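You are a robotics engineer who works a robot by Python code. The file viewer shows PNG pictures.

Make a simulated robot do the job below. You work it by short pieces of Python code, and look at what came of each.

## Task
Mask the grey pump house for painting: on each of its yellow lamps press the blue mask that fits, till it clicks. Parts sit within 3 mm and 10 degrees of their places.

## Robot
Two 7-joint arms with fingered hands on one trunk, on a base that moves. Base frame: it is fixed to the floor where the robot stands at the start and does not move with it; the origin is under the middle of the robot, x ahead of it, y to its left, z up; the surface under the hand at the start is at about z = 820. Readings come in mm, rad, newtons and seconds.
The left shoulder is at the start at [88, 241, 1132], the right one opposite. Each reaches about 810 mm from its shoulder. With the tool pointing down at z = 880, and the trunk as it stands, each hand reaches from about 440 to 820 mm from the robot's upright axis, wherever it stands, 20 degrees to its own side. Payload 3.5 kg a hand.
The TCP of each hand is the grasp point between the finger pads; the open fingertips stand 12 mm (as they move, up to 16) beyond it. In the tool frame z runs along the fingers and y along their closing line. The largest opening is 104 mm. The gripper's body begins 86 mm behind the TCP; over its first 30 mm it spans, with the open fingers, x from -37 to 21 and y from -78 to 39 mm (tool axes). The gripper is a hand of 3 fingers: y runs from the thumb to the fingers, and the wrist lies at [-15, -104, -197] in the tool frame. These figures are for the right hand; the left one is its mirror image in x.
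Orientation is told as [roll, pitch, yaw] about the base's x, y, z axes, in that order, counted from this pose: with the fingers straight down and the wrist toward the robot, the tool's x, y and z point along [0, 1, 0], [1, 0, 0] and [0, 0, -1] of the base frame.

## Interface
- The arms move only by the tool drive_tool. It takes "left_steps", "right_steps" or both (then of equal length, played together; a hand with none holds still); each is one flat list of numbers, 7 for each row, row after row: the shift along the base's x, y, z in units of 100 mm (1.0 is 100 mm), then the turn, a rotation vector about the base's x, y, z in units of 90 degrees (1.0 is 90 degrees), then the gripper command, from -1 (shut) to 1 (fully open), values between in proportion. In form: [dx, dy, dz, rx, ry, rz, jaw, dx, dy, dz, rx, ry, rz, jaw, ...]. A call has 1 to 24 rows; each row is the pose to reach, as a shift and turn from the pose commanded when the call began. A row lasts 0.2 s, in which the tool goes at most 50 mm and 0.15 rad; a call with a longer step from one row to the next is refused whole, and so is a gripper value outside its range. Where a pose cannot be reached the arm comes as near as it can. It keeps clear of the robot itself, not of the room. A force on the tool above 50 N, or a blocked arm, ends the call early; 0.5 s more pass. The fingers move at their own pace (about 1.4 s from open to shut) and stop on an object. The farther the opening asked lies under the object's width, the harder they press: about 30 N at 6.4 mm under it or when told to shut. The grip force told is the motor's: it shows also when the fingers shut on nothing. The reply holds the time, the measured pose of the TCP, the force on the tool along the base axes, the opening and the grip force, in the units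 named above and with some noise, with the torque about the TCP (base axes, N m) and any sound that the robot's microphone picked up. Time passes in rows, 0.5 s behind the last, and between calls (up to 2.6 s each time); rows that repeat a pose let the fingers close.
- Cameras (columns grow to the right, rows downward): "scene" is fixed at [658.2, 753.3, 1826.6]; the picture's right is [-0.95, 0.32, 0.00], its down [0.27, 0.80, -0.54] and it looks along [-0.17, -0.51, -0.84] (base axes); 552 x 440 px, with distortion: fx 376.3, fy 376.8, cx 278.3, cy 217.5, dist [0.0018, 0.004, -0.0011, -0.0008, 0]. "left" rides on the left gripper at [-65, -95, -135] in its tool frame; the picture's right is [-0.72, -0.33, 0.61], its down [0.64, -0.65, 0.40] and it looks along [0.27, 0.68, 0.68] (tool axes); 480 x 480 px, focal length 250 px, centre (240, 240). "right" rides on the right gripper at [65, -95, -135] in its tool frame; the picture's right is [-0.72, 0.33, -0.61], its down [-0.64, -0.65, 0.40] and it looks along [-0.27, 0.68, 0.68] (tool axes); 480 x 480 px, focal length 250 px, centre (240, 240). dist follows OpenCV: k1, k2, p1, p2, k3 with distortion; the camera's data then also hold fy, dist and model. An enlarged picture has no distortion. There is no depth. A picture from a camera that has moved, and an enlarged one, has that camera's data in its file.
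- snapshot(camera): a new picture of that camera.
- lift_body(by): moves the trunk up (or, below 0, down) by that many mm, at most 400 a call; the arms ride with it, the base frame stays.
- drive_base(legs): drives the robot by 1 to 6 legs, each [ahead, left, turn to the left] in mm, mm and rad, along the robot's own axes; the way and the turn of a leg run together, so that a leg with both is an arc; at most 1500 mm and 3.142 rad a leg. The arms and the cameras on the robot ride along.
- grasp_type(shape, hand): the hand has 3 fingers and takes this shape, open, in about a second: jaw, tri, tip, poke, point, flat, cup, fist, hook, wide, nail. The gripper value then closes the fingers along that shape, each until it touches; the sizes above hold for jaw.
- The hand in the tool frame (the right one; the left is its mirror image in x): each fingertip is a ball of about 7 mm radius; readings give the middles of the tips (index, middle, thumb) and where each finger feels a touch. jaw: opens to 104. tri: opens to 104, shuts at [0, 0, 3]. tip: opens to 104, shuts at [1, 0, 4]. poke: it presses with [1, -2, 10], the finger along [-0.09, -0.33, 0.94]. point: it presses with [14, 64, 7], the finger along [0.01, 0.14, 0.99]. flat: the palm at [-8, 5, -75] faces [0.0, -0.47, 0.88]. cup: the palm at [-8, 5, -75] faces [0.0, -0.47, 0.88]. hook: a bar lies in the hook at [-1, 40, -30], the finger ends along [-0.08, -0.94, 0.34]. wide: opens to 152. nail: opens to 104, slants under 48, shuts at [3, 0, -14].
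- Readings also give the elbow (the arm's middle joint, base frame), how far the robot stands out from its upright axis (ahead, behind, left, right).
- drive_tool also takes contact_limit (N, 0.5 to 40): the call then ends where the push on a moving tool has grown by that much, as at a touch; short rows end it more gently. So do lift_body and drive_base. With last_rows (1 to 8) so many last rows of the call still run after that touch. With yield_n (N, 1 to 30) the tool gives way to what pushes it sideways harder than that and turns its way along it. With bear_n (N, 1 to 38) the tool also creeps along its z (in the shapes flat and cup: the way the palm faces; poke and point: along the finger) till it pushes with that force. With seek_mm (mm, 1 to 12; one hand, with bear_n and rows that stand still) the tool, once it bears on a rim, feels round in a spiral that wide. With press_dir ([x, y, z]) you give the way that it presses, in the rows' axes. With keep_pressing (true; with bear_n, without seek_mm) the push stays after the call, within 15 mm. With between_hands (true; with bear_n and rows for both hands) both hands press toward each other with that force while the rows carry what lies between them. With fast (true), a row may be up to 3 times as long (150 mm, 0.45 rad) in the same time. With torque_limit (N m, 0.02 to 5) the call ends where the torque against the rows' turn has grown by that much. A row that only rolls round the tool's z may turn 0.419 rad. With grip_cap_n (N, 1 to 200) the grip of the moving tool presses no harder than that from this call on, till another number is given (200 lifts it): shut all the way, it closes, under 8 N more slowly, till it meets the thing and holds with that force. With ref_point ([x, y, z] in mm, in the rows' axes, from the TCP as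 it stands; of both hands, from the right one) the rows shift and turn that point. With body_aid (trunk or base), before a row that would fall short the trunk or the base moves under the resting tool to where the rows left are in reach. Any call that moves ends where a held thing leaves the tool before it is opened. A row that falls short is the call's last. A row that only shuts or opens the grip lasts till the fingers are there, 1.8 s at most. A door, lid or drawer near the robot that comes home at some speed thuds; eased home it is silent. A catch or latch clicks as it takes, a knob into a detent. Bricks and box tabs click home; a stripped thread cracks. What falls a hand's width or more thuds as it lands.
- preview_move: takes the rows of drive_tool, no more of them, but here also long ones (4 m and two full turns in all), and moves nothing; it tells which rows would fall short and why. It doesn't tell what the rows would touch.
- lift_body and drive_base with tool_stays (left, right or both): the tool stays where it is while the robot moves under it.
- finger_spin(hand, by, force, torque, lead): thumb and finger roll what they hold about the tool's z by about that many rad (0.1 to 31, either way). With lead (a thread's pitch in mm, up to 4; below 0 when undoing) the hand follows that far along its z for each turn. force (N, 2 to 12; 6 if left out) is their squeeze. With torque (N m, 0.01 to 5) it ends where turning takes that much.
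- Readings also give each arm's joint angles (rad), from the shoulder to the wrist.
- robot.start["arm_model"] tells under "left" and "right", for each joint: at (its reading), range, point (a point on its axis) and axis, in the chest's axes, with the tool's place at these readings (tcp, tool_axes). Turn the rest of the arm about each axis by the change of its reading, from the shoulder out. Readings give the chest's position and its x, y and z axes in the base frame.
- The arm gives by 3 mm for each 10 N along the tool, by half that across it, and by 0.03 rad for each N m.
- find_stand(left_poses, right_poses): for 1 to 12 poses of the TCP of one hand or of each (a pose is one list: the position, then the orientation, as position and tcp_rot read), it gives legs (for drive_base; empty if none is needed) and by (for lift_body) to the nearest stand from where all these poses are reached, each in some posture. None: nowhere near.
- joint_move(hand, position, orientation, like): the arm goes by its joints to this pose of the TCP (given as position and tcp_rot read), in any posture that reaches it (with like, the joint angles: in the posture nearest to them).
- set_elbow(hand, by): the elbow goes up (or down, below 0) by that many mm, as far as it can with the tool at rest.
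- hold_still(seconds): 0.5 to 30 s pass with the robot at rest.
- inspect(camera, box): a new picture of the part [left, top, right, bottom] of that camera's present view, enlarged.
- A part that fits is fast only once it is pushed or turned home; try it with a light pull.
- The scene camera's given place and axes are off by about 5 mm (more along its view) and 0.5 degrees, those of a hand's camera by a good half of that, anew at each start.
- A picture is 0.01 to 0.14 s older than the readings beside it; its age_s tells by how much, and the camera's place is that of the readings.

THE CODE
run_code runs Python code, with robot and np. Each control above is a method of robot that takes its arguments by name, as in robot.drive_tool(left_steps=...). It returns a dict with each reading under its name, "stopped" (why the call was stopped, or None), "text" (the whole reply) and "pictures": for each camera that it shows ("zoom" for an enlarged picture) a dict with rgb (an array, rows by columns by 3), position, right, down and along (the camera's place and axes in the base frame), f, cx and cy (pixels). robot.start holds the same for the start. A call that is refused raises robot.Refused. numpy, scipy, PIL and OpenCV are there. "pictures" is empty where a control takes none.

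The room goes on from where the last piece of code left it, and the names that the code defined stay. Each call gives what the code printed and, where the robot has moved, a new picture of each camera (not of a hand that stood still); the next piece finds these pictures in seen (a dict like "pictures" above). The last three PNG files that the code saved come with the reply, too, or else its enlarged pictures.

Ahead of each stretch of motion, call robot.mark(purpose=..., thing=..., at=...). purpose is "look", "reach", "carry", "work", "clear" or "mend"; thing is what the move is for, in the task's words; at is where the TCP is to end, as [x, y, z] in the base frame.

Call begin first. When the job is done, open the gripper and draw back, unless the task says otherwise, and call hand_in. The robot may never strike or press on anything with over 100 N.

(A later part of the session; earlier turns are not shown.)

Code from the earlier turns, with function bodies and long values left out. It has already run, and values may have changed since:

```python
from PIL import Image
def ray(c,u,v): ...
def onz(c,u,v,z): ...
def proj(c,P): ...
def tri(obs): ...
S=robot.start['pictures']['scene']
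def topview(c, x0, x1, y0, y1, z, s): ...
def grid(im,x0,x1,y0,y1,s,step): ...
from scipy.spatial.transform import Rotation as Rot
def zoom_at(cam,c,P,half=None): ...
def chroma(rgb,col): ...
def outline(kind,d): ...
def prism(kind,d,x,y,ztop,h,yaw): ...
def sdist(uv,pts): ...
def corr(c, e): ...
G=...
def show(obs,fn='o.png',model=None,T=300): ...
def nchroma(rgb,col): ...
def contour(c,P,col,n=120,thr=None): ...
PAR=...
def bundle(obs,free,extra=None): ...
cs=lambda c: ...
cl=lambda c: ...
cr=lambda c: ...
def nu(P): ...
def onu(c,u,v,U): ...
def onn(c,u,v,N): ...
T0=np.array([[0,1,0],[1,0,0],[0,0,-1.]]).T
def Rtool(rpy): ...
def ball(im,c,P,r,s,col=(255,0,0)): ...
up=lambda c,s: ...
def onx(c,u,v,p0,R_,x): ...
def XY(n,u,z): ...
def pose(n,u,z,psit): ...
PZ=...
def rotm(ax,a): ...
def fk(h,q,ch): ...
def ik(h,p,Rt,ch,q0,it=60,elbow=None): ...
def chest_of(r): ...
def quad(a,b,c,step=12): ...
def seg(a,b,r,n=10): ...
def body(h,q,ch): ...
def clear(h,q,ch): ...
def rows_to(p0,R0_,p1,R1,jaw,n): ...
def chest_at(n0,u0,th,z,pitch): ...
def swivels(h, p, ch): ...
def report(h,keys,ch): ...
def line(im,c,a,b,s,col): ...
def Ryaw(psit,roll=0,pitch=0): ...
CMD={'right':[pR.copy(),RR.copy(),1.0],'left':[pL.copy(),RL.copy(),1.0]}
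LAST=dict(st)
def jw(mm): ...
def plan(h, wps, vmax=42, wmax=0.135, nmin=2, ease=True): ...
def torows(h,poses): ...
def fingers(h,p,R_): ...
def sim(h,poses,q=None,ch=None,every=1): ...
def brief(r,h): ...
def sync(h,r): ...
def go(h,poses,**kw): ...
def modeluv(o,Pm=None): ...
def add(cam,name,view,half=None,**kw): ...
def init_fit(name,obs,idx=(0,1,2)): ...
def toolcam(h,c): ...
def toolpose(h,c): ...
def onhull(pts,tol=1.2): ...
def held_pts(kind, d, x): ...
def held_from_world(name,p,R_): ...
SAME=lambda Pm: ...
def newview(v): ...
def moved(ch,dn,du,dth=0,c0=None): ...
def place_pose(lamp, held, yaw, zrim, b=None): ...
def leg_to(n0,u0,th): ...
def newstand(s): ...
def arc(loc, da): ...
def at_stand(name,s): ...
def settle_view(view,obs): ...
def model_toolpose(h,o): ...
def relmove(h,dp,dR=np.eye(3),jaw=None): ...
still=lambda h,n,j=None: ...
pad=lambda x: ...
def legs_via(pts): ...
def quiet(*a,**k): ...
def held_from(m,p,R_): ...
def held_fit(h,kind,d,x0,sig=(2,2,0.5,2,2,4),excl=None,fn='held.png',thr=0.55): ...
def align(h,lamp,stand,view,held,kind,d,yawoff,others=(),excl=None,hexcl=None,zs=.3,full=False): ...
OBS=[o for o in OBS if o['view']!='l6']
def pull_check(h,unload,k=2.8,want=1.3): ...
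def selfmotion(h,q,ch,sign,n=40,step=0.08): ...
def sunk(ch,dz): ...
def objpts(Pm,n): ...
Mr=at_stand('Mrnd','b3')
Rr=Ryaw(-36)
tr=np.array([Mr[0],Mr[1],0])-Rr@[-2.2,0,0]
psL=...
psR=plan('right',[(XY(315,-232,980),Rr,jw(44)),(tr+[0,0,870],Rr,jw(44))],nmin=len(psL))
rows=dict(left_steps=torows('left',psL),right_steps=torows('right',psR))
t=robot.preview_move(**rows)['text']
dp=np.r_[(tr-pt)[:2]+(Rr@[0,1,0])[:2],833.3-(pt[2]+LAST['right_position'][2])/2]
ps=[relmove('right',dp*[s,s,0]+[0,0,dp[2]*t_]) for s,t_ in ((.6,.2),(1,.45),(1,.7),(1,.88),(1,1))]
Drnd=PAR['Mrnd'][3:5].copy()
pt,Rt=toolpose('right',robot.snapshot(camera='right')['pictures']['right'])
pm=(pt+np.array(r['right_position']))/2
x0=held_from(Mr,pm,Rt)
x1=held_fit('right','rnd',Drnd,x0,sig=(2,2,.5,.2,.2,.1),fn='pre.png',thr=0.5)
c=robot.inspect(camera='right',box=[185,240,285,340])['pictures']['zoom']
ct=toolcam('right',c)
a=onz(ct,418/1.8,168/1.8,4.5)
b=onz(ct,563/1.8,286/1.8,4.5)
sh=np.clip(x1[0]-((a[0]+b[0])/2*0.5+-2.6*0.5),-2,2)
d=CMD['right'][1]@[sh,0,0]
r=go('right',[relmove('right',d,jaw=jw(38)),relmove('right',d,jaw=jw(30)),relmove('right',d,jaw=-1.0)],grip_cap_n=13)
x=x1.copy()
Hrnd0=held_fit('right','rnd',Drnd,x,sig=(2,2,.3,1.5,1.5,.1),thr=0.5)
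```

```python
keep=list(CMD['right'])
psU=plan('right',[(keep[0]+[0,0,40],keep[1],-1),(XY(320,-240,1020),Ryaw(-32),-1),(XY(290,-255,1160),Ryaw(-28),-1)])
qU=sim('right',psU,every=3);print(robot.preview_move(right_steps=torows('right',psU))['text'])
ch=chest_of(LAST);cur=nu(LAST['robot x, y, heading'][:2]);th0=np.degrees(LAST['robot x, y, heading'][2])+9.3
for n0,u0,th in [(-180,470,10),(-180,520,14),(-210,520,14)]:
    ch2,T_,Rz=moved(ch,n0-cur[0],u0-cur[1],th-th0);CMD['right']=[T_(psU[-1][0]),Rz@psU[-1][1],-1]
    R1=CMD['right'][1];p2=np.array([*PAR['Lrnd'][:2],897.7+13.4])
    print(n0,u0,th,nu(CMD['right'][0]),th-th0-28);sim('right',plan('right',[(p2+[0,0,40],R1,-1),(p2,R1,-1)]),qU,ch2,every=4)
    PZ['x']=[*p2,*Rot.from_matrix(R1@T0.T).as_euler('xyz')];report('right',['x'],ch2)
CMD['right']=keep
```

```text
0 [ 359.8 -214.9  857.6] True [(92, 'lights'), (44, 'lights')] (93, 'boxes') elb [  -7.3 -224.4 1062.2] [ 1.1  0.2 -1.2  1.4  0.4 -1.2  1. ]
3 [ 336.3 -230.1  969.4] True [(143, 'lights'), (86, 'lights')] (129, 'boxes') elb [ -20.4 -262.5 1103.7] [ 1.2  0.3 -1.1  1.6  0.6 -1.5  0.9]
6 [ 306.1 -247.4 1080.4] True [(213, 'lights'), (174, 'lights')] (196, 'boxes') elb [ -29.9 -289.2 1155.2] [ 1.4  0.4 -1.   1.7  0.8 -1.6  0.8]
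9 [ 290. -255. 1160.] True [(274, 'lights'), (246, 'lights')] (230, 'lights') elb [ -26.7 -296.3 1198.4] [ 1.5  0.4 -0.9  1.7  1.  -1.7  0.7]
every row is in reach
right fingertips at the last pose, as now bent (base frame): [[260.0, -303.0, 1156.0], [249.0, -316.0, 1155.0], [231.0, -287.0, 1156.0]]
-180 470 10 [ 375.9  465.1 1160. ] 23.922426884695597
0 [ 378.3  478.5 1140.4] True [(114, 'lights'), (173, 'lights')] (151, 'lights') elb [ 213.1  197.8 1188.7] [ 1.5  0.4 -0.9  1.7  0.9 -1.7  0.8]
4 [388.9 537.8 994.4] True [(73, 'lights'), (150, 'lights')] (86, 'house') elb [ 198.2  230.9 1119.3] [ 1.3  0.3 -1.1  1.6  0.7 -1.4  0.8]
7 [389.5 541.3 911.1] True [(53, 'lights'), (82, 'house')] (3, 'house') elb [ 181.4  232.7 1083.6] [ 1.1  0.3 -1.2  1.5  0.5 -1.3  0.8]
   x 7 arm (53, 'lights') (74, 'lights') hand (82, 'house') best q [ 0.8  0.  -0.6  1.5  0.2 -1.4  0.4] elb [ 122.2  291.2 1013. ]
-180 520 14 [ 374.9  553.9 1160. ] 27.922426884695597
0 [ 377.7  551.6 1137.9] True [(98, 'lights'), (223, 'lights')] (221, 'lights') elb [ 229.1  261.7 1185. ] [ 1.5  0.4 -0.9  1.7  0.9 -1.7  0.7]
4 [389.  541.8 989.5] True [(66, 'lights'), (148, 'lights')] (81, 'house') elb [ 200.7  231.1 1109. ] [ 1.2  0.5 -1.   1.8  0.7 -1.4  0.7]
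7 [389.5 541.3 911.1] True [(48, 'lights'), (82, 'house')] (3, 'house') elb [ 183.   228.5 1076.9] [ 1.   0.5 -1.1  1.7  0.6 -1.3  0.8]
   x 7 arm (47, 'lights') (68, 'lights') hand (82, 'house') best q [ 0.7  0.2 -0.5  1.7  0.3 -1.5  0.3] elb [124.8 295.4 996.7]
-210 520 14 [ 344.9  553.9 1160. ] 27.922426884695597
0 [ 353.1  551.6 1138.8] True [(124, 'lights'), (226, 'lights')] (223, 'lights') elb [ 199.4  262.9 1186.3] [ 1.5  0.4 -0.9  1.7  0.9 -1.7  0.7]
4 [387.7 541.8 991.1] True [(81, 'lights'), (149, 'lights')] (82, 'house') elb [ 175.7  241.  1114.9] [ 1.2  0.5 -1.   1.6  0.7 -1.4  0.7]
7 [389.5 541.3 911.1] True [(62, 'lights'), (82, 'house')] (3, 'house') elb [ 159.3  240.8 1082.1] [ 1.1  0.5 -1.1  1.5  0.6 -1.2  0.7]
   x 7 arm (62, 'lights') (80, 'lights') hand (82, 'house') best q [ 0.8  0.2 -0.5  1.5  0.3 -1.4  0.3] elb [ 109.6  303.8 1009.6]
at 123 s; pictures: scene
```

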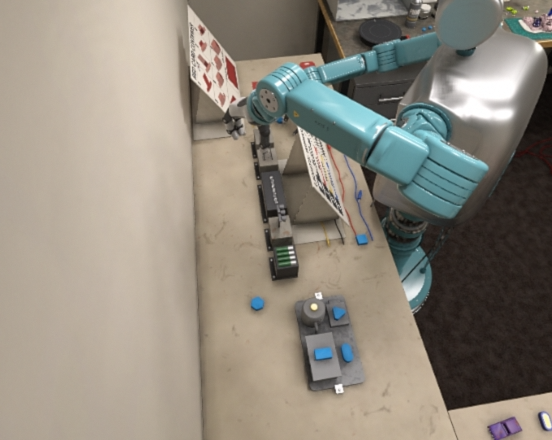

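```python
robot.mark(purpose='carry',thing='blue round mask',at=[472,471,911])
r=go('right',psU)
if r['right_opening']>15 and not r['stopped']:
    r=robot.drive_base(legs=legs_via([(-190,215,-16),(-200,500,14)]));LAST.update(r);print(r['stopped'],r.get('heard'),nu(r['robot x, y, heading'][:2]),r['robot x, y, heading'])
    for h in CMD: sync(h,r)
    brief(r,'right')
```

```text
t 125.5 stopped None | pos [244.9, -296.9, 1158.7] nu [ 289.66 -253.42 1158.7 ] rpy [  0.11   0.06 -37.36] F [-0.1, -0.2, 0.3] T [0.03, -0.02, 0.04] open 18.5 grip 9.1
  tips [[7.0, 14.9, 3.1], [-11.4, 14.7, 3.7], [-0.1, -16.7, 2.0]] elbow [ -28.34 -296.58 1202.2 ] q [1.506, 0.426, -0.901, 1.712, 0.956, -1.747, 0.752] [(273, 'lights'), (245, 'lights')]
   {'right_touch': [[4.5, 10.6, 3.7], [-8.0, 9.8, 4.7], [0.0, -11.1, 2.6]], "right joints allow a turn about the tool's z of": [1.92, -1.92], 'stops so far': 1}
None None [-198.8  503.9    0. ] [-114.8, 529.4, 0.082]
t 129.3 stopped None | pos [440.7, 470.0, 1158.6] nu [ 358.95  535.04 1158.6 ] rpy [ 0.11  0.23 18.56] F [0.2, -0.4, -1.0] T [-0.01, 0.0, -0.01] open 18.5 grip 9.0
  tips [[7.0, 14.9, 3.1], [-11.4, 14.7, 3.7], [-0.1, -16.7, 2.0]] elbow [ 216.69  246.05 1199.7 ] q [1.506, 0.424, -0.902, 1.71, 0.955, -1.747, 0.75] [(116, 'lights'), (225, 'lights')]
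   {'right_touch': [[4.7, 10.5, 2.4], [-8.0, 11.1, 3.8], [0.1, -11.0, 3.1]], 'stops so far': 1}
at 129 s; pictures: scene, right, left
```

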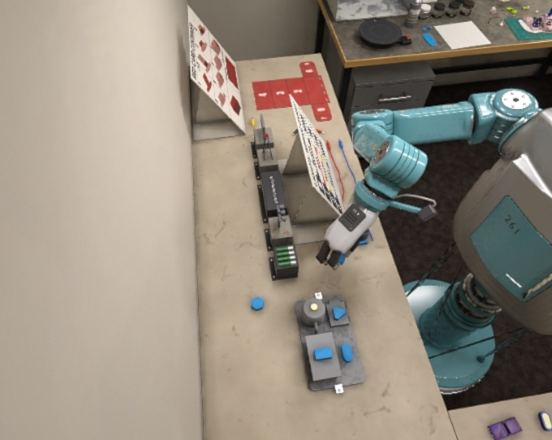

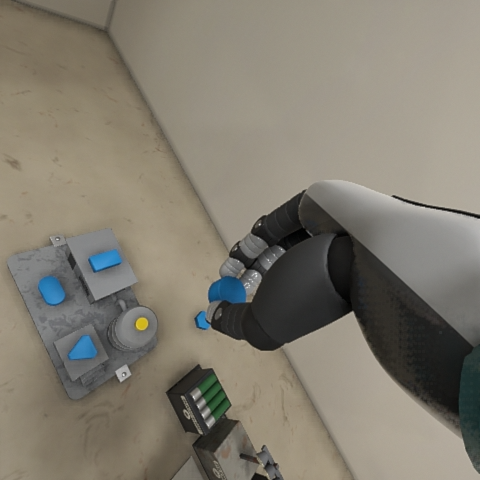

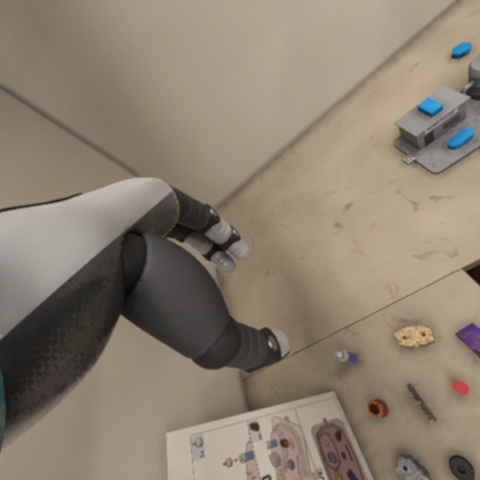

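```python
newstand('b4');newview('r14');PAR['b4']=PAR['b2'].copy()
o=add('right','Lrnd','r14');o['stand']='b4';quiet([o],['b4','v_r14']);print(PAR['b4'])
Hrnd=held_fit('right','rnd',Drnd,Hrnd0,sig=(1,1,.3,1.5,1.5,.1),thr=0.5)
Lp=at_stand('Lrnd','b4')
Rm=CMD['right'][1]@Rot.from_rotvec(Hrnd[3:6]).as_matrix();ym=np.degrees(np.arctan2(Rm[1,0],Rm[0,0]))
p1,R1=place_pose(Lp,Hrnd,ym,Lp[5]+32);print(p1,np.degrees(Rot.from_matrix(R1@T0.T).as_euler('xyz')))
ps=plan('right',[(p1,R1,-1)]);sim('right',ps+[(p1-[0,0,48],R1,-1)],every=3)
t=robot.preview_move(right_steps=torows('right',ps+[(p1-[0,0,48],R1,-1)]))['text'];print(t)
if t.startswith('every'):
    r=go('right',ps)
    Hrnd=held_fit('right','rnd',Drnd,Hrnd,sig=(1,1,.3,1.5,1.5,.1),thr=0.5)
    Hrnd,dp,dR=align('right','Lrnd','b4','r15',Hrnd,'rnd',Drnd,None)
```

```text
[ 0.8  0.8 -0. ]
held change [ 0.35 -0.48  0.01  0.47  0.34 -0.   -0.25] +- [0.17 0.26 0.28 1.21 0.96 0.1  0.42] rim centre in tool [-1.5   0.13 13.45]
[471.9 473.5 951. ] [-0.4 -0.5 18.6]
0 [ 362.1  535.9 1136.7] True [(111, 'lights'), (211, 'lights')] (206, 'lights') elb [ 215.   244.5 1186.4] [ 1.5  0.4 -0.9  1.7  0.9 -1.7  0.8]
3 [ 378.1  540.4 1027.5] True [(85, 'lights'), (161, 'lights')] (119, 'house') elb [ 199.   231.7 1130. ] [ 1.3  0.5 -1.   1.7  0.8 -1.5  0.8]
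6 [389.2 543.5 951. ] True [(62, 'lights'), (122, 'house')] (42, 'house') elb [ 185.3  231.9 1097.5] [ 1.1  0.5 -1.1  1.6  0.6 -1.3  0.7]
7 [389.2 543.5 903. ] True [(52, 'lights'), (74, 'house')] (-4, 'house') elb [ 175.   232.9 1078.3] [ 1.1  0.5 -1.1  1.6  0.6 -1.2  0.8]
every row is in reach
right fingertips at the last pose, as now bent (base frame): [[483.0, 484.0, 900.0], [489.0, 468.0, 900.0], [455.0, 468.0, 901.0]]
t 131.2 stopped None | pos [471.0, 475.3, 951.2] nu [388.   545.17 951.2 ] rpy [-0.63 -0.4  18.51] F [0.5, -0.1, -0.5] T [0.03, -0.04, -0.05] open 18.5 grip 9.0
  tips [[7.0, 14.9, 3.1], [-11.9, 14.0, 4.4], [0.9, -17.4, 1.5]] elbow [ 183.46  229.26 1098.6 ] q [1.14, 0.457, -1.077, 1.62, 0.646, -1.321, 0.744] [(66, 'lights'), (124, 'house')]
   {'right_touch': [[4.0, 10.3, 2.4], [-8.4, 10.3, 3.7], [1.2, -10.8, 3.3]], "right joints allow a turn about the tool's z of": [1.92, -1.571], 'stops so far': 1}
held change [-0.   -0.08 -0.02  0.15  0.25 -0.   -0.13] +- [0.17 0.26 0.28 1.21 0.96 0.1  0.42] rim centre in tool [-1.56  0.17 13.46]
held change [-0.01 -0.01 -0.02  0.06  0.07 -0.61 -0.11] +- [0.16 0.25 0.28 0.89 0.77 2.65 0.4 ] rim centre in tool [-1.57  0.17 13.48]
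view [-0.21  0.95 -0.04 -0.03 -0.01 -0.  ] model tool [470.9  475.54 952.68] cam tool [471.51 476.27 953.22] read [471.0, 475.3, 951.2] cmd [471.95 473.46 950.98] 
rim centre off [  0.93  -1.97 -33.67] delta [  0.9   -2.06 -33.67] [ 0.41 -0.13 -0.  ]
at 131 s; pictures: scene, right, held.png, post.png
```

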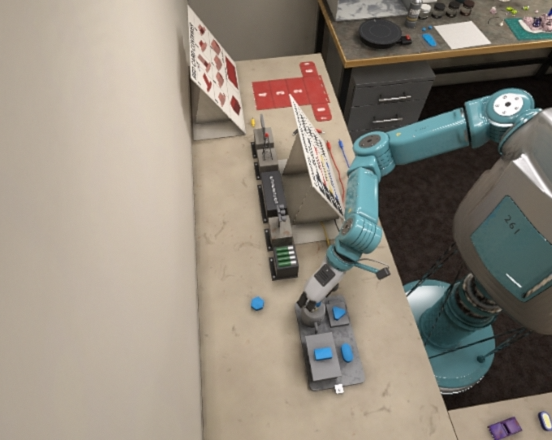

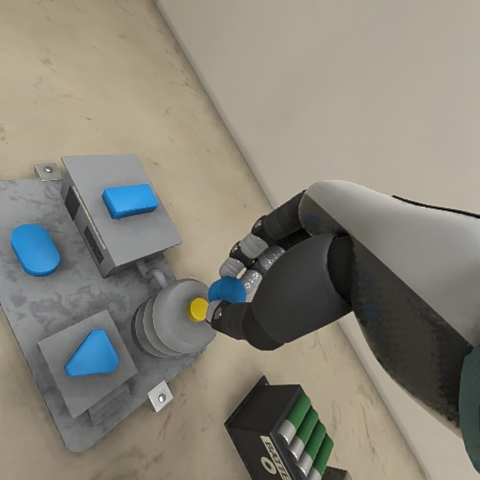

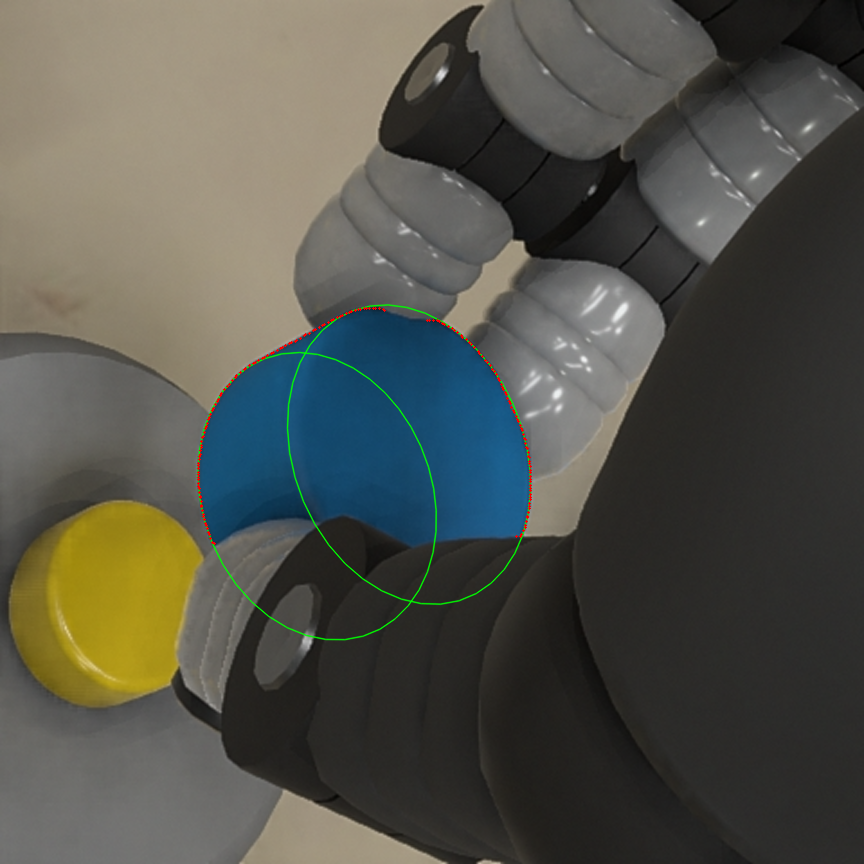

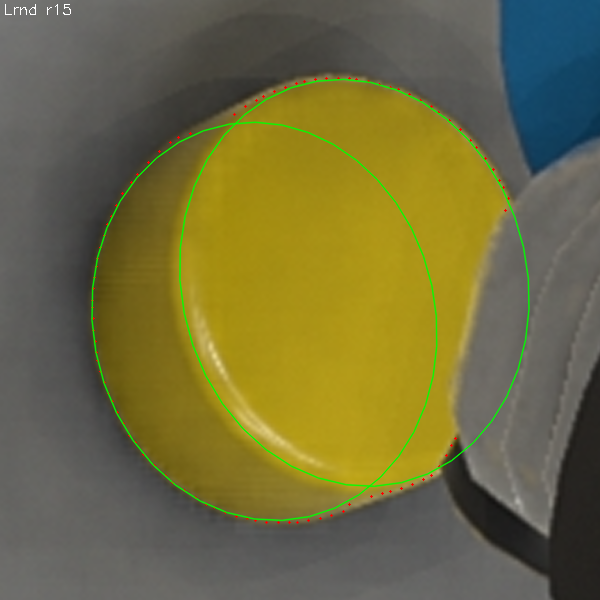

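```python
for k,z in (('rect',882.3),('tri',846),('obl',829)):
    PAR['S'+k]=np.array([*PAR['L'+k][:3],z+12.8]);G['S'+k]=(*PAR['L'+k][:2],z+7)
FIN=[]
for k in ('Srect','Stri','Sobl'):
    o=add('right',k,'r15',45,thr=0.5);OBS.pop();o['stand']='b4';FIN.append(o)
r=go('right',plan('right',[relmove('right',dp*[.6,.6,1]+[0,0,4.5],dR)],vmax=14,nmin=3))
Hrnd,dp,dR=align('right','Lrnd','b4','r16',Hrnd,'rnd',Drnd,None)
```

```text
t 132.9 stopped None | pos [469.8, 472.1, 922.3] nu [387.33 541.82 922.3 ] rpy [-0.17 -0.8  18.45] F [-0.5, -0.1, 0.5] T [-0.01, -0.01, -0.01] open 18.5 grip 9.0
  tips [[7.0, 14.9, 3.1], [-11.9, 14.0, 4.4], [0.9, -17.4, 1.5]] elbow [ 176.3   231.53 1082.1 ] q [1.084, 0.461, -1.089, 1.593, 0.604, -1.25, 0.745] [(58, 'lights'), (94, 'house')]
   {'right_touch': [[4.0, 10.8, 3.5], [-9.2, 10.2, 3.6], [0.7, -10.8, 2.9]], "right joints allow a turn about the tool's z of": [1.92, -1.571], 'stops so far': 1}
held change [-0.    0.03 -0.01  0.05 -0.04 -0.63  0.02] +- [0.16 0.25 0.28 0.89 0.78 2.68 0.41] rim centre in tool [-1.55  0.15 13.49]
view [ 0.15  0.05  0.01 -0.    0.   -0.  ] model tool [471.23 473.45 922.88] cam tool [471.15 473.59 922.81] read [469.8, 472.1, 922.3] cmd [472.48 472.22 921.82] 
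rim centre off [ 0.6  -0.01 -3.85] delta [ 0.59  0.03 -3.86] [-0.19 -0.02 -0.  ]
at 133 s; pictures: scene, right, held.png, post.png
```

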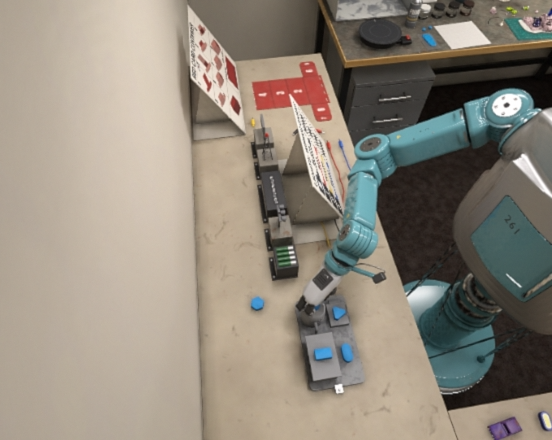

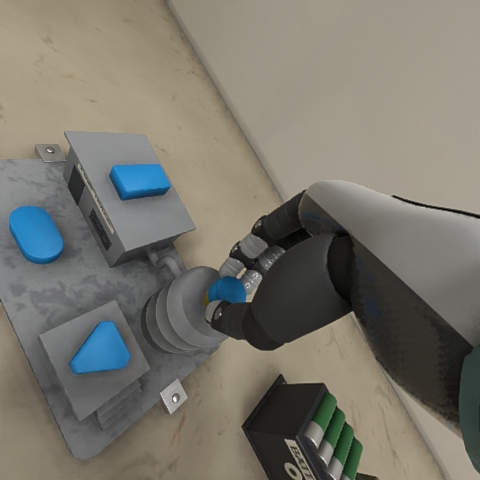

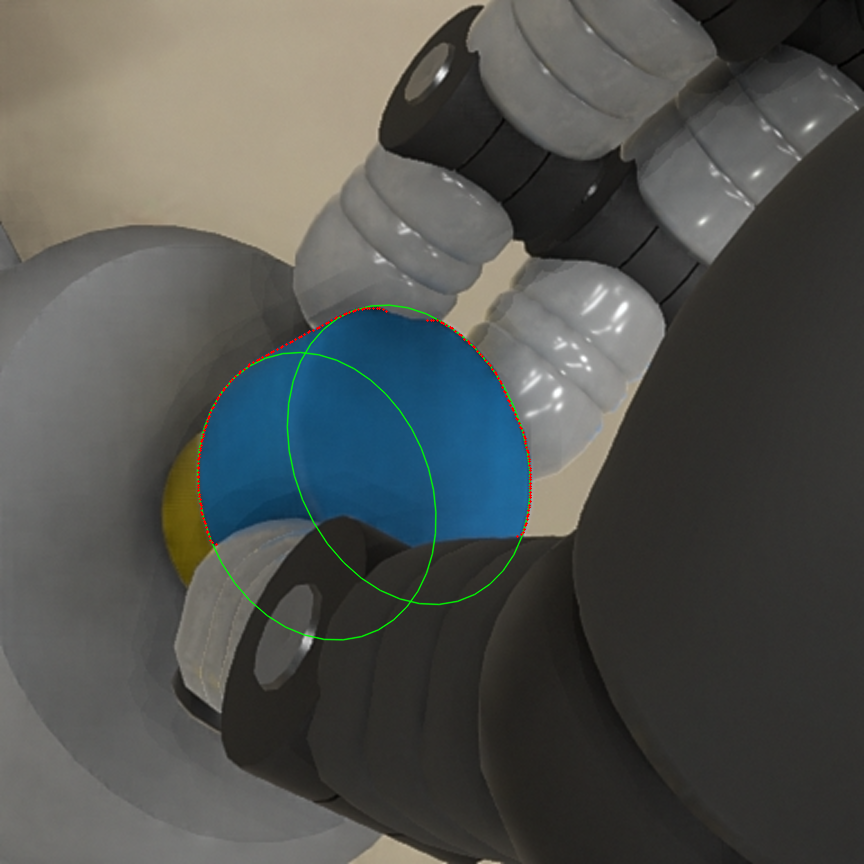

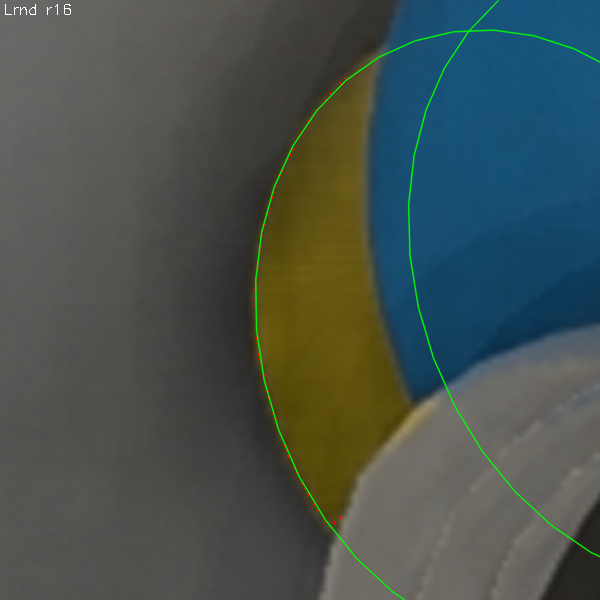

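```python
robot.mark(purpose='work',thing='blue round mask on the round lamp',at=[float(x) for x in CMD['right'][0]+dp-[0,0,8]])
ztop=LAST['right_position'][2]+dp[2]
ps=[relmove('right',dp*[.8,.8,.45],dR),relmove('right',dp+[0,0,0.3],dR)]+[relmove('right',dp-[0,0,z],dR) for z in (2.5,5,7.5)]
r=go('right',ps,contact_limit=5,grip_cap_n=16)
print('depth',ztop-r['right_position'][2])
if ztop-r['right_position'][2]>5.5:
    r=go('right',[relmove('right',np.array([0,0,-z])) for z in (3,6,8.5,9.5,9.5,9.5)])
c=robot.inspect(camera='right',box=[175,235,285,345])['pictures']['zoom'];Image.fromarray(up(c,1.5)).save('a.png');Cpress=c
```

```text
t 134.2 stopped None | pos [472.5, 470.6, 912.2] nu [390.24 540.77 912.2 ] rpy [-0.17 -0.8  18.45] F [-0.8, 0.7, 1.5] T [-0.01, -0.02, -0.03] open 18.8 grip 11.0
  tips [[7.1, 14.8, 4.3], [-11.9, 14.0, 4.4], [0.8, -16.0, 1.8]] elbow [ 174.46  231.64 1081.6 ] q [1.068, 0.457, -1.094, 1.574, 0.59, -1.223, 0.742] [(56, 'lights'), (84, 'house')]
   {'right_touch': [[4.3, 11.0, 2.1], [-8.0, 10.5, 2.5], [0.9, -11.3, 2.1]], "right joints allow a turn about the tool's z of": [1.92, -1.571], 'stops so far': 1}
depth 6.2410317675644364
t 135.5 stopped None | pos [472.6, 473.2, 909.8] nu [389.92 543.35 909.8 ] rpy [ 0.06 -0.92 18.51] F [-4.1, -2.7, 14.6] T [0.01, 0.18, 0.01] open 18.4 grip 15.8
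  tips [[6.6, 14.1, 3.5], [-10.5, 13.5, 3.3], [1.1, -16.9, 0.6]] elbow [ 172.66  234.59 1077.7 ] q [1.065, 0.452, -1.093, 1.56, 0.586, -1.213, 0.738] [(54, 'lights'), (81, 'house')]
   {'left_mean force': [0.13, -0.2, -0.46], 'right_mean force': [-4.38, -2.67, 14.83], 'right_touch': [[4.5, 9.8, 3.4], [-8.8, 10.3, 3.7], [1.5, -14.8, 5.5]], "right joints allow a turn about the tool's z of": [1.745, -1.571], 'heard': 'snap', 'stops so far': 1}
at 136 s; pictures: scene, right, a.png
```

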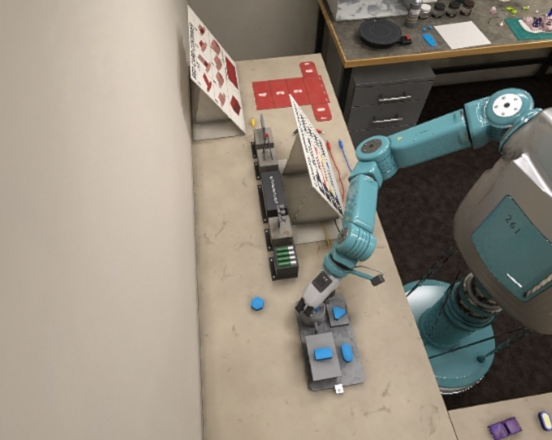

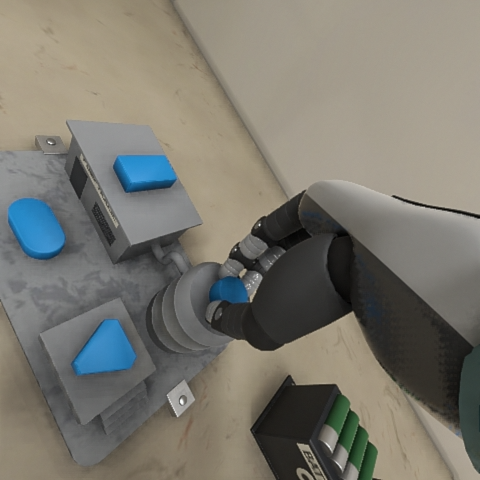

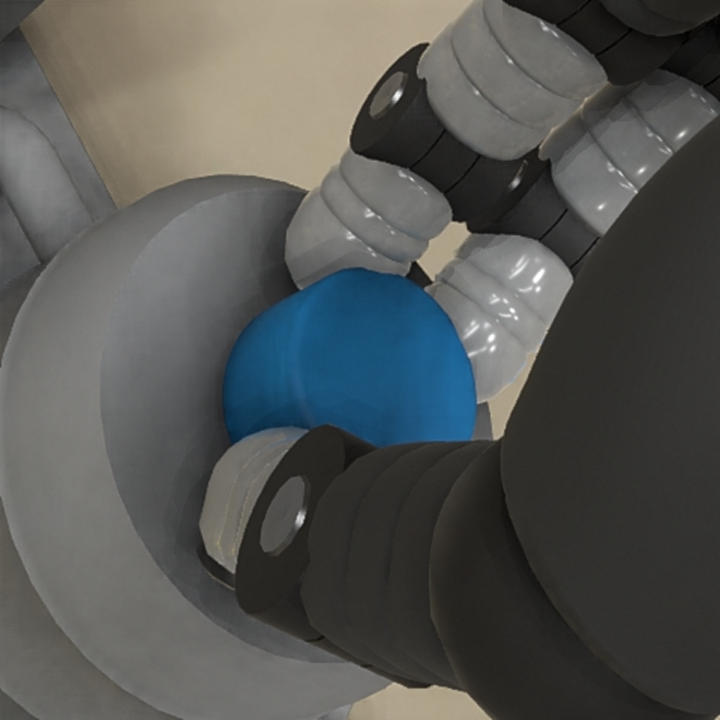

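```python
r=go('right',[relmove('right',np.array([0,0,8.6])*s) for s in (0.4,0.8,1,1,1,1)])
for i in range(5):
    F=np.array(r['right_mean force'])
    if 'heard' in r or F[2]<-0.7: break
    dz=float(np.clip(F[2]/2.6+0.4,0.4,1.3));dxy=np.clip(F[:2]*0.15,-.4,.4);print(dz)
    r=go('right',[relmove('right',np.r_[dxy,dz])]*4)
```

```text
t 137.2 stopped None | pos [470.9, 472.8, 911.1] nu [388.3  542.68 911.1 ] rpy [-0.29 -0.8  18.56] F [-0.1, 0.6, 1.9] T [0.01, -0.03, -0.01] open 18.0 grip 13.1
  tips [[6.8, 14.9, 2.6], [-11.0, 14.3, 4.1], [0.6, -15.9, 1.8]] elbow [ 176.4   233.38 1079.2 ] q [1.063, 0.457, -1.091, 1.576, 0.585, -1.223, 0.744] [(53, 'lights'), (81, 'house')]
   {'left_mean force': [0.16, -0.5, 0.22], 'right_mean force': [-0.12, 1.81, 1.5], 'right_touch': [[5.0, 10.5, 3.7], [-9.1, 11.1, 3.9], [0.1, -11.0, 2.7]], "right joints allow a turn about the tool's z of": [1.745, -1.571], 'stops so far': 1}
0.9769230769230769
t 138.1 stopped None | pos [470.9, 473.2, 911.2] nu [388.24 543.08 911.2 ] rpy [-0.17 -0.57 18.51] F [-2.9, 1.7, -0.8] T [0.02, -0.02, 0.03] open 18.2 grip 16.1
  tips [[6.8, 14.9, 2.6], [-12.0, 15.1, 3.4], [0.0, -15.9, 2.3]] elbow [ 176.4   233.38 1079.2 ] q [1.065, 0.456, -1.091, 1.573, 0.588, -1.225, 0.74] [(53, 'lights'), (81, 'house')]
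   {'left_mean force': [-0.15, -0.54, -0.15], 'right_mean force': [-2.17, 1.82, 0.14], 'right_touch': [[4.7, 11.2, 3.2], [-8.6, 9.5, 3.0], [-0.1, -10.9, 1.6]], "right joints allow a turn about the tool's z of": [1.745, -1.571], 'stops so far': 1}
0.4538461538461539
t 139.0 stopped None | pos [470.9, 473.2, 911.2] nu [388.24 543.08 911.2 ] rpy [-0.17 -0.69 18.51] F [-2.3, 1.8, -1.4] T [0.02, 0.0, 0.04] open 18.2 grip 15.7
  tips [[6.0, 14.9, 2.7], [-12.0, 15.1, 3.4], [0.0, -15.9, 2.3]] elbow [ 176.4   233.38 1079.2 ] q [1.065, 0.456, -1.091, 1.573, 0.586, -1.225, 0.74] [(53, 'lights'), (81, 'house')]
   {'left_mean force': [0.25, -0.23, -0.05], 'right_mean force': [-2.17, 1.59, -1.05], 'right_touch': [[5.3, 9.9, 2.9], [-8.8, 9.5, 2.9], [0.0, -10.8, 1.5]], "right joints allow a turn about the tool's z of": [1.745, -1.571], 'stops so far': 1}
at 139 s; pictures: scene
```

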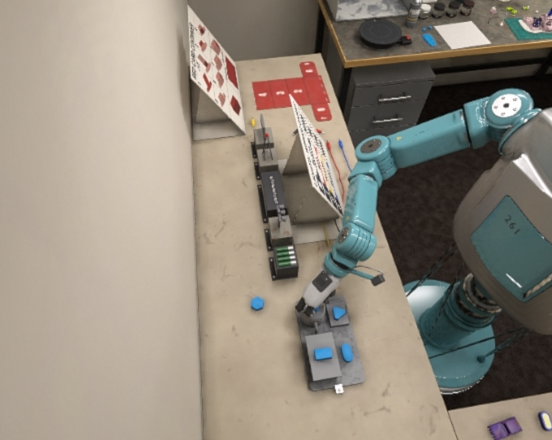

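```python
robot.mark(purpose='clear',thing='blue round mask',at=[float(x) for x in XY(320,545,1070)])
d=np.array([-0.3,0.2,-0.6])
r=go('right',[relmove('right',d,jaw=-1.0),relmove('right',d,jaw=jw(28)),relmove('right',d,jaw=jw(38)),relmove('right',d,jaw=jw(44)),relmove('right',d,jaw=jw(44))])
if 'heard' not in r and r['right_opening']>35:
    ps=plan('right',[(CMD['right'][0]+[0,0,45],CMD['right'][1],jw(56)),(XY(325,545,1070),CMD['right'][1],1.0)])
    sim('right',ps,every=3);t=robot.preview_move(right_steps=torows('right',ps))['text'];print(t)
    if t.startswith('every'): r=go('right',ps+[ps[-1]]*2)
c=robot.inspect(camera='scene',box=[285,295,377,369])['pictures']['zoom'];Image.fromarray(up(c,1.6)).save('a.png')
```

```text
t 141.3 stopped None | pos [471.9, 474.5, 910.5] nu [389.02 544.52 910.5 ] rpy [-0.17 -0.86 18.56] F [0.0, 0.3, 0.5] T [0.02, 0.0, 0.0] open 44.7 grip 0.1
  tips [[6.0, 29.0, 3.2], [-11.4, 29.3, 4.7], [-0.1, -30.4, 2.1]] elbow [ 172.87  232.09 1077.3 ] q [1.065, 0.452, -1.091, 1.571, 0.583, -1.225, 0.742] [(53, 'lights'), (81, 'house')]
   {'left_mean force': [-0.03, -0.02, 0.18], 'right_mean force': [0.12, 0.05, 0.13], "right joints allow a turn about the tool's z of": [1.92, -1.571], 'stops so far': 1}
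0 [389.8 543.1 933.4] True [(58, 'lights'), (104, 'house')] (24, 'house') elb [ 179.   232.5 1087.1] [ 1.1  0.5 -1.1  1.6  0.6 -1.3  0.7]
3 [ 354.3  544.2 1039.7] True [(95, 'lights'), (172, 'lights')] (132, 'house') elb [ 197.2  232.6 1127.7] [ 1.3  0.5 -1.   1.8  0.7 -1.6  0.8]
5 [ 325.  545. 1070.] True [(98, 'lights'), (191, 'lights')] (163, 'house') elb [ 201.4  235.6 1138.7] [ 1.3  0.5 -1.   1.9  0.8 -1.7  0.9]
every row is in reach
right fingertips at the last pose, as now bent (base frame): [[433.0, 501.0, 1068.0], [439.0, 484.0, 1067.0], [379.0, 476.0, 1068.0]]
t 143.1 stopped None | pos [406.4, 484.6, 1071.2] nu [ 322.74  543.91 1071.2 ] rpy [-0.17 -0.86 18.56] F [0.7, 0.2, 0.8] T [-0.02, -0.06, -0.01] open 98.4 grip 0.0
  tips [[5.8, 57.3, 3.0], [-11.1, 59.5, 3.8], [0.2, -58.1, 1.8]] elbow [ 202.58  234.42 1136.4 ] q [1.29, 0.464, -0.972, 1.927, 0.789, -1.688, 0.881] [(98, 'lights'), (190, 'lights')]
   {'left_mean force': [-0.26, 0.11, -0.02], 'right_mean force': [-0.61, 0.35, 0.28], "right joints allow a turn about the tool's z of": [2.618, -2.443], 'stops so far': 1}
at 143 s; pictures: scene, right, a.png
```

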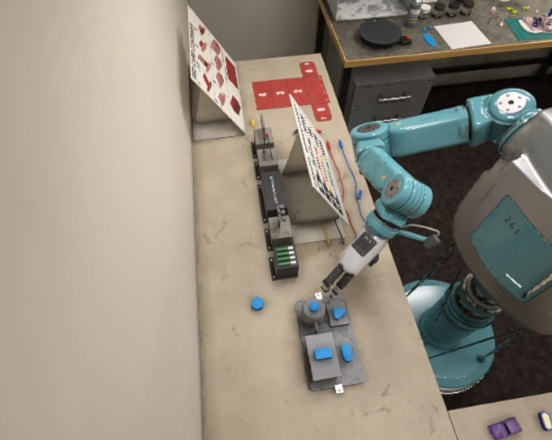

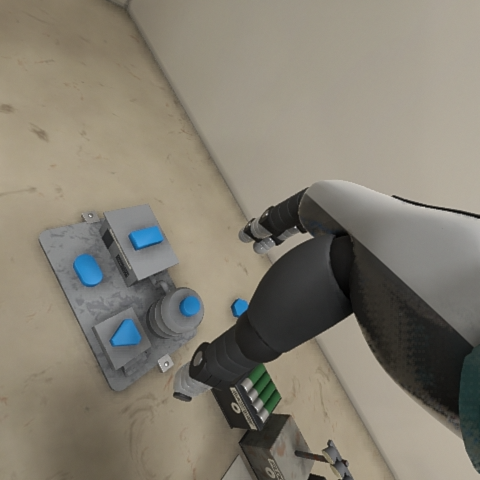

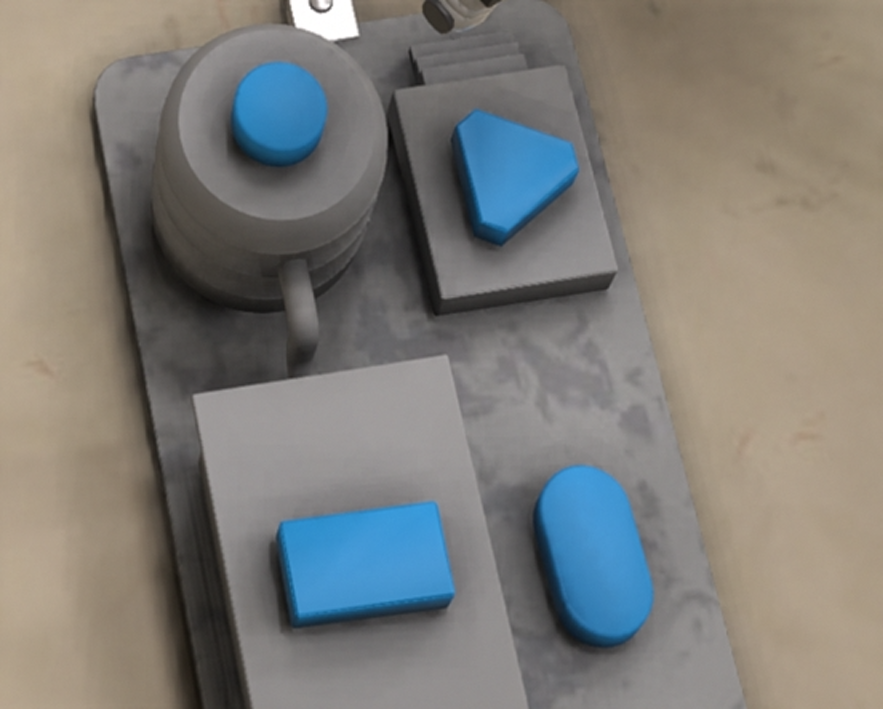

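```python
PAR['Srnd']=np.array([*PAR['Lrnd'][:3],897.5+12.8]);G['Srnd']=(*PAR['Lrnd'][:2],904)
newview('r17');newview('l14')
for k in ('Srect','Stri','Sobl','Srnd'):
    o=add('right',k,'r17',40,thr=0.5);OBS.pop();o['stand']='b4';FIN.append(o)
    o=add('scene',k,'s9',thr=0.45);OBS.pop();FIN.append(o)
for k in ('Srect','Sobl'):
    o=add('left',k,'l14',40,thr=0.5);OBS.pop();o['stand']='b4';FIN.append(o)
o=add('right','Mhex','r17',40,thr=0.5);OBS.pop();o['stand']='b4';o['pts']=onhull(o['pts']);FIN.append(o)
o=add('left','Mhex','l14',40,thr=0.5);OBS.pop();o['stand']='b4';FIN.append(o)
FIN2=FIN+[o for o in OBS if o['view']=='r15']
quiet(FIN2,['Srect','Stri','Sobl','Srnd','v_r17','v_l14','v_r15'])
for k in ('rect','tri','obl','rnd'):
    s,l=PAR['S'+k],PAR['L'+k];print(k,'xy off',s[:2]-l[:2],'yaw off',round(s[2]-l[2],1) if k!='rnd' else '-','rim below lamp top',round(l[5]-(s[3]-PAR['hM'][0]),1))
show([o for o in FIN if o['view'] in('r17','s9')],'post.png',model=modeluv,T=360)
now=robot.snapshot(camera='scene')['pictures']['scene']
Image.fromarray(np.hstack([up(S,2)[:, 340:860],up(now,2)[:, 340:860]])).save('a.png')
a=robot.inspect(camera='right',box=[25,195,225,395])['pictures']['zoom'];b=robot.inspect(camera='left',box=[380,60,480,185])['pictures']['zoom']
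Image.fromarray(np.hstack([up(a,1.7),up(b,1.7)])).save('b.png')
```

```text
rect xy off [0.  0.2] yaw off -1.5 rim below lamp top 7.7
tri xy off [-0.3  0.1] yaw off 0.3 rim below lamp top 6.9
obl xy off [0.1 0.2] yaw off 2.1 rim below lamp top 8.1
rnd xy off [0.1 0.1] yaw off - rim below lamp top 7.6
at 143 s; pictures: post.png, a.png, b.png
```

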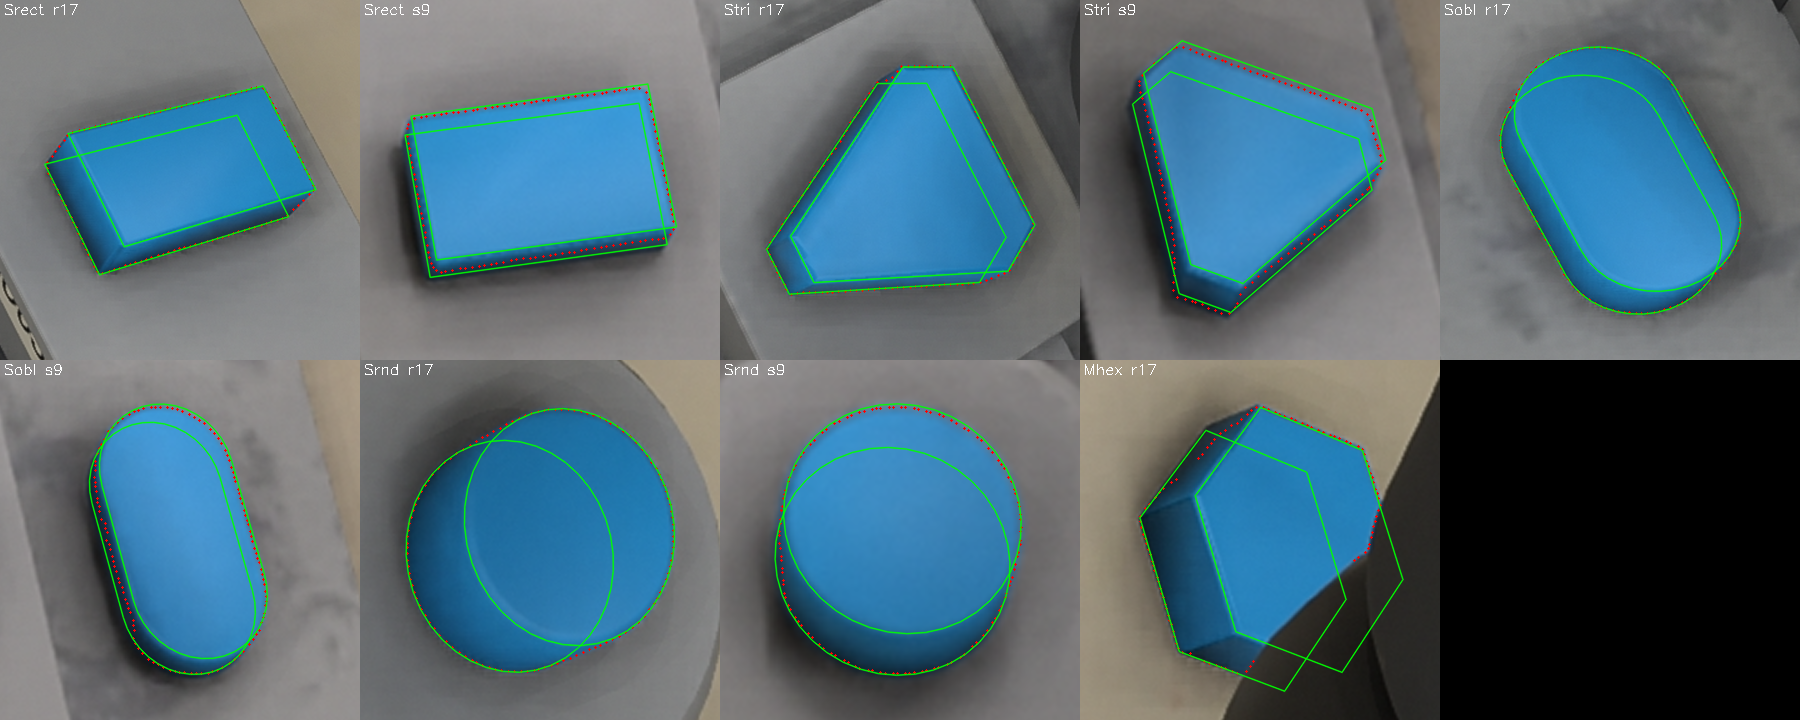

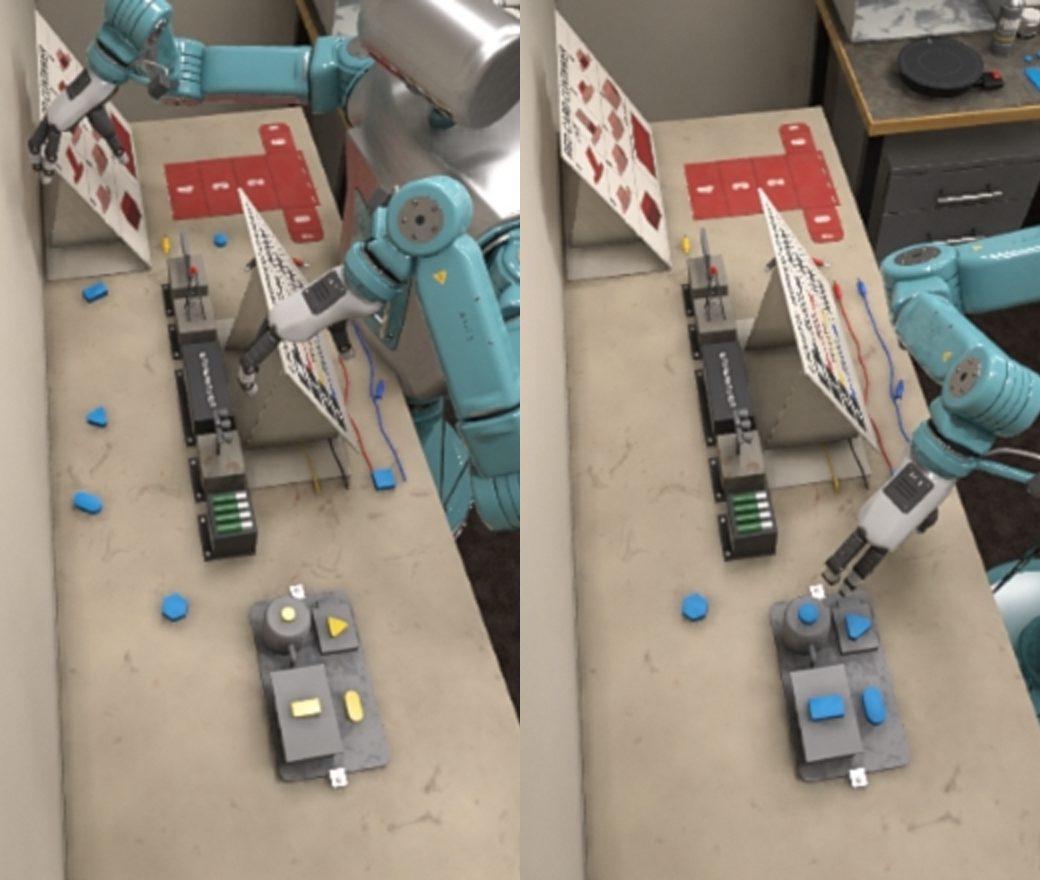

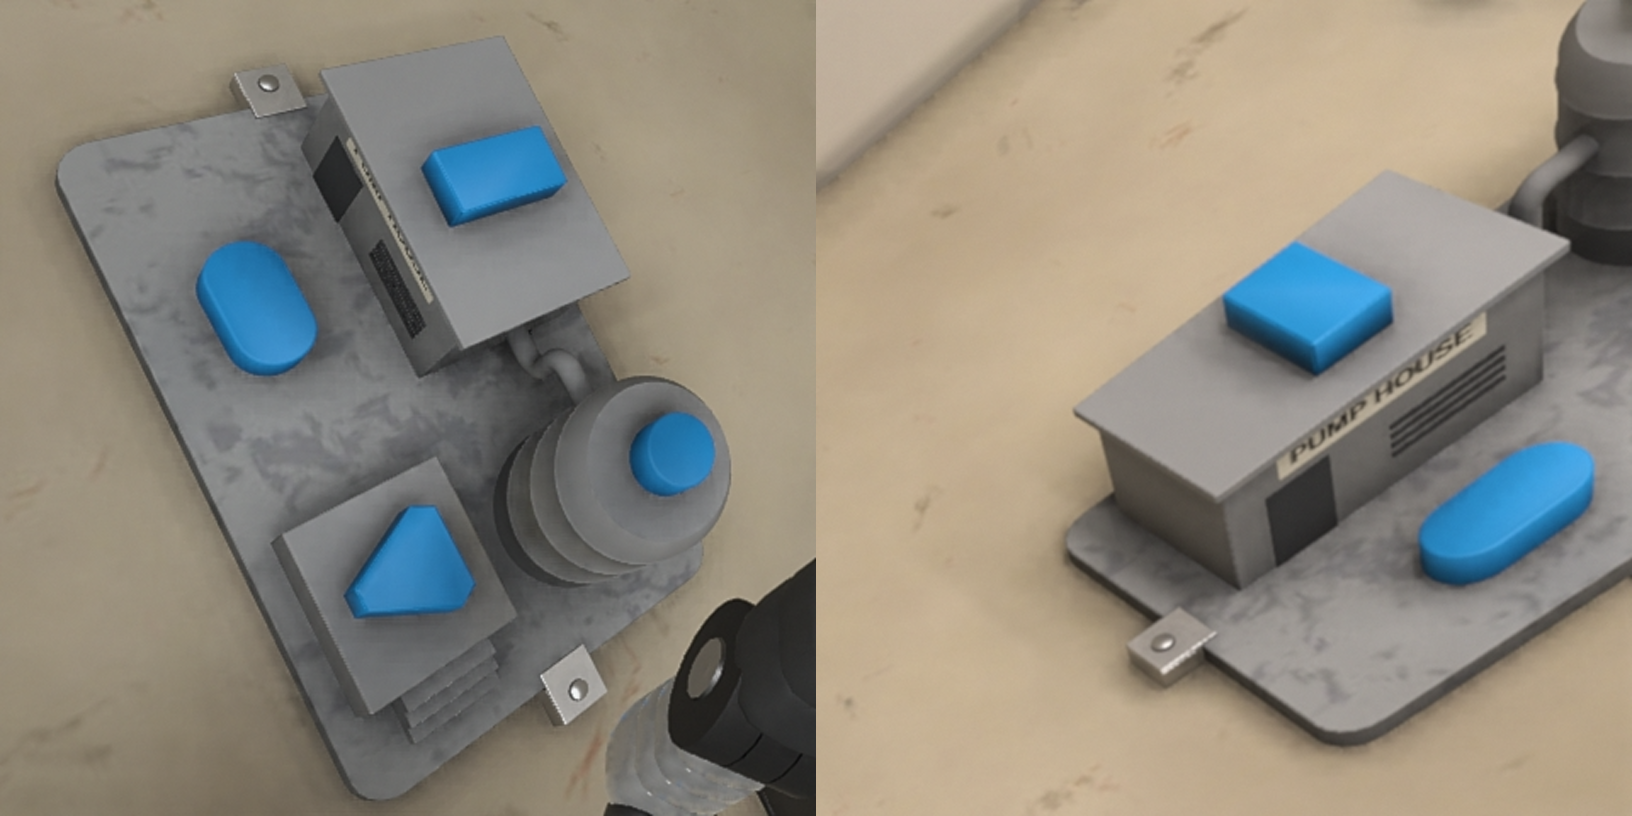

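Request:
hand_in()

```text
Handed in.
```

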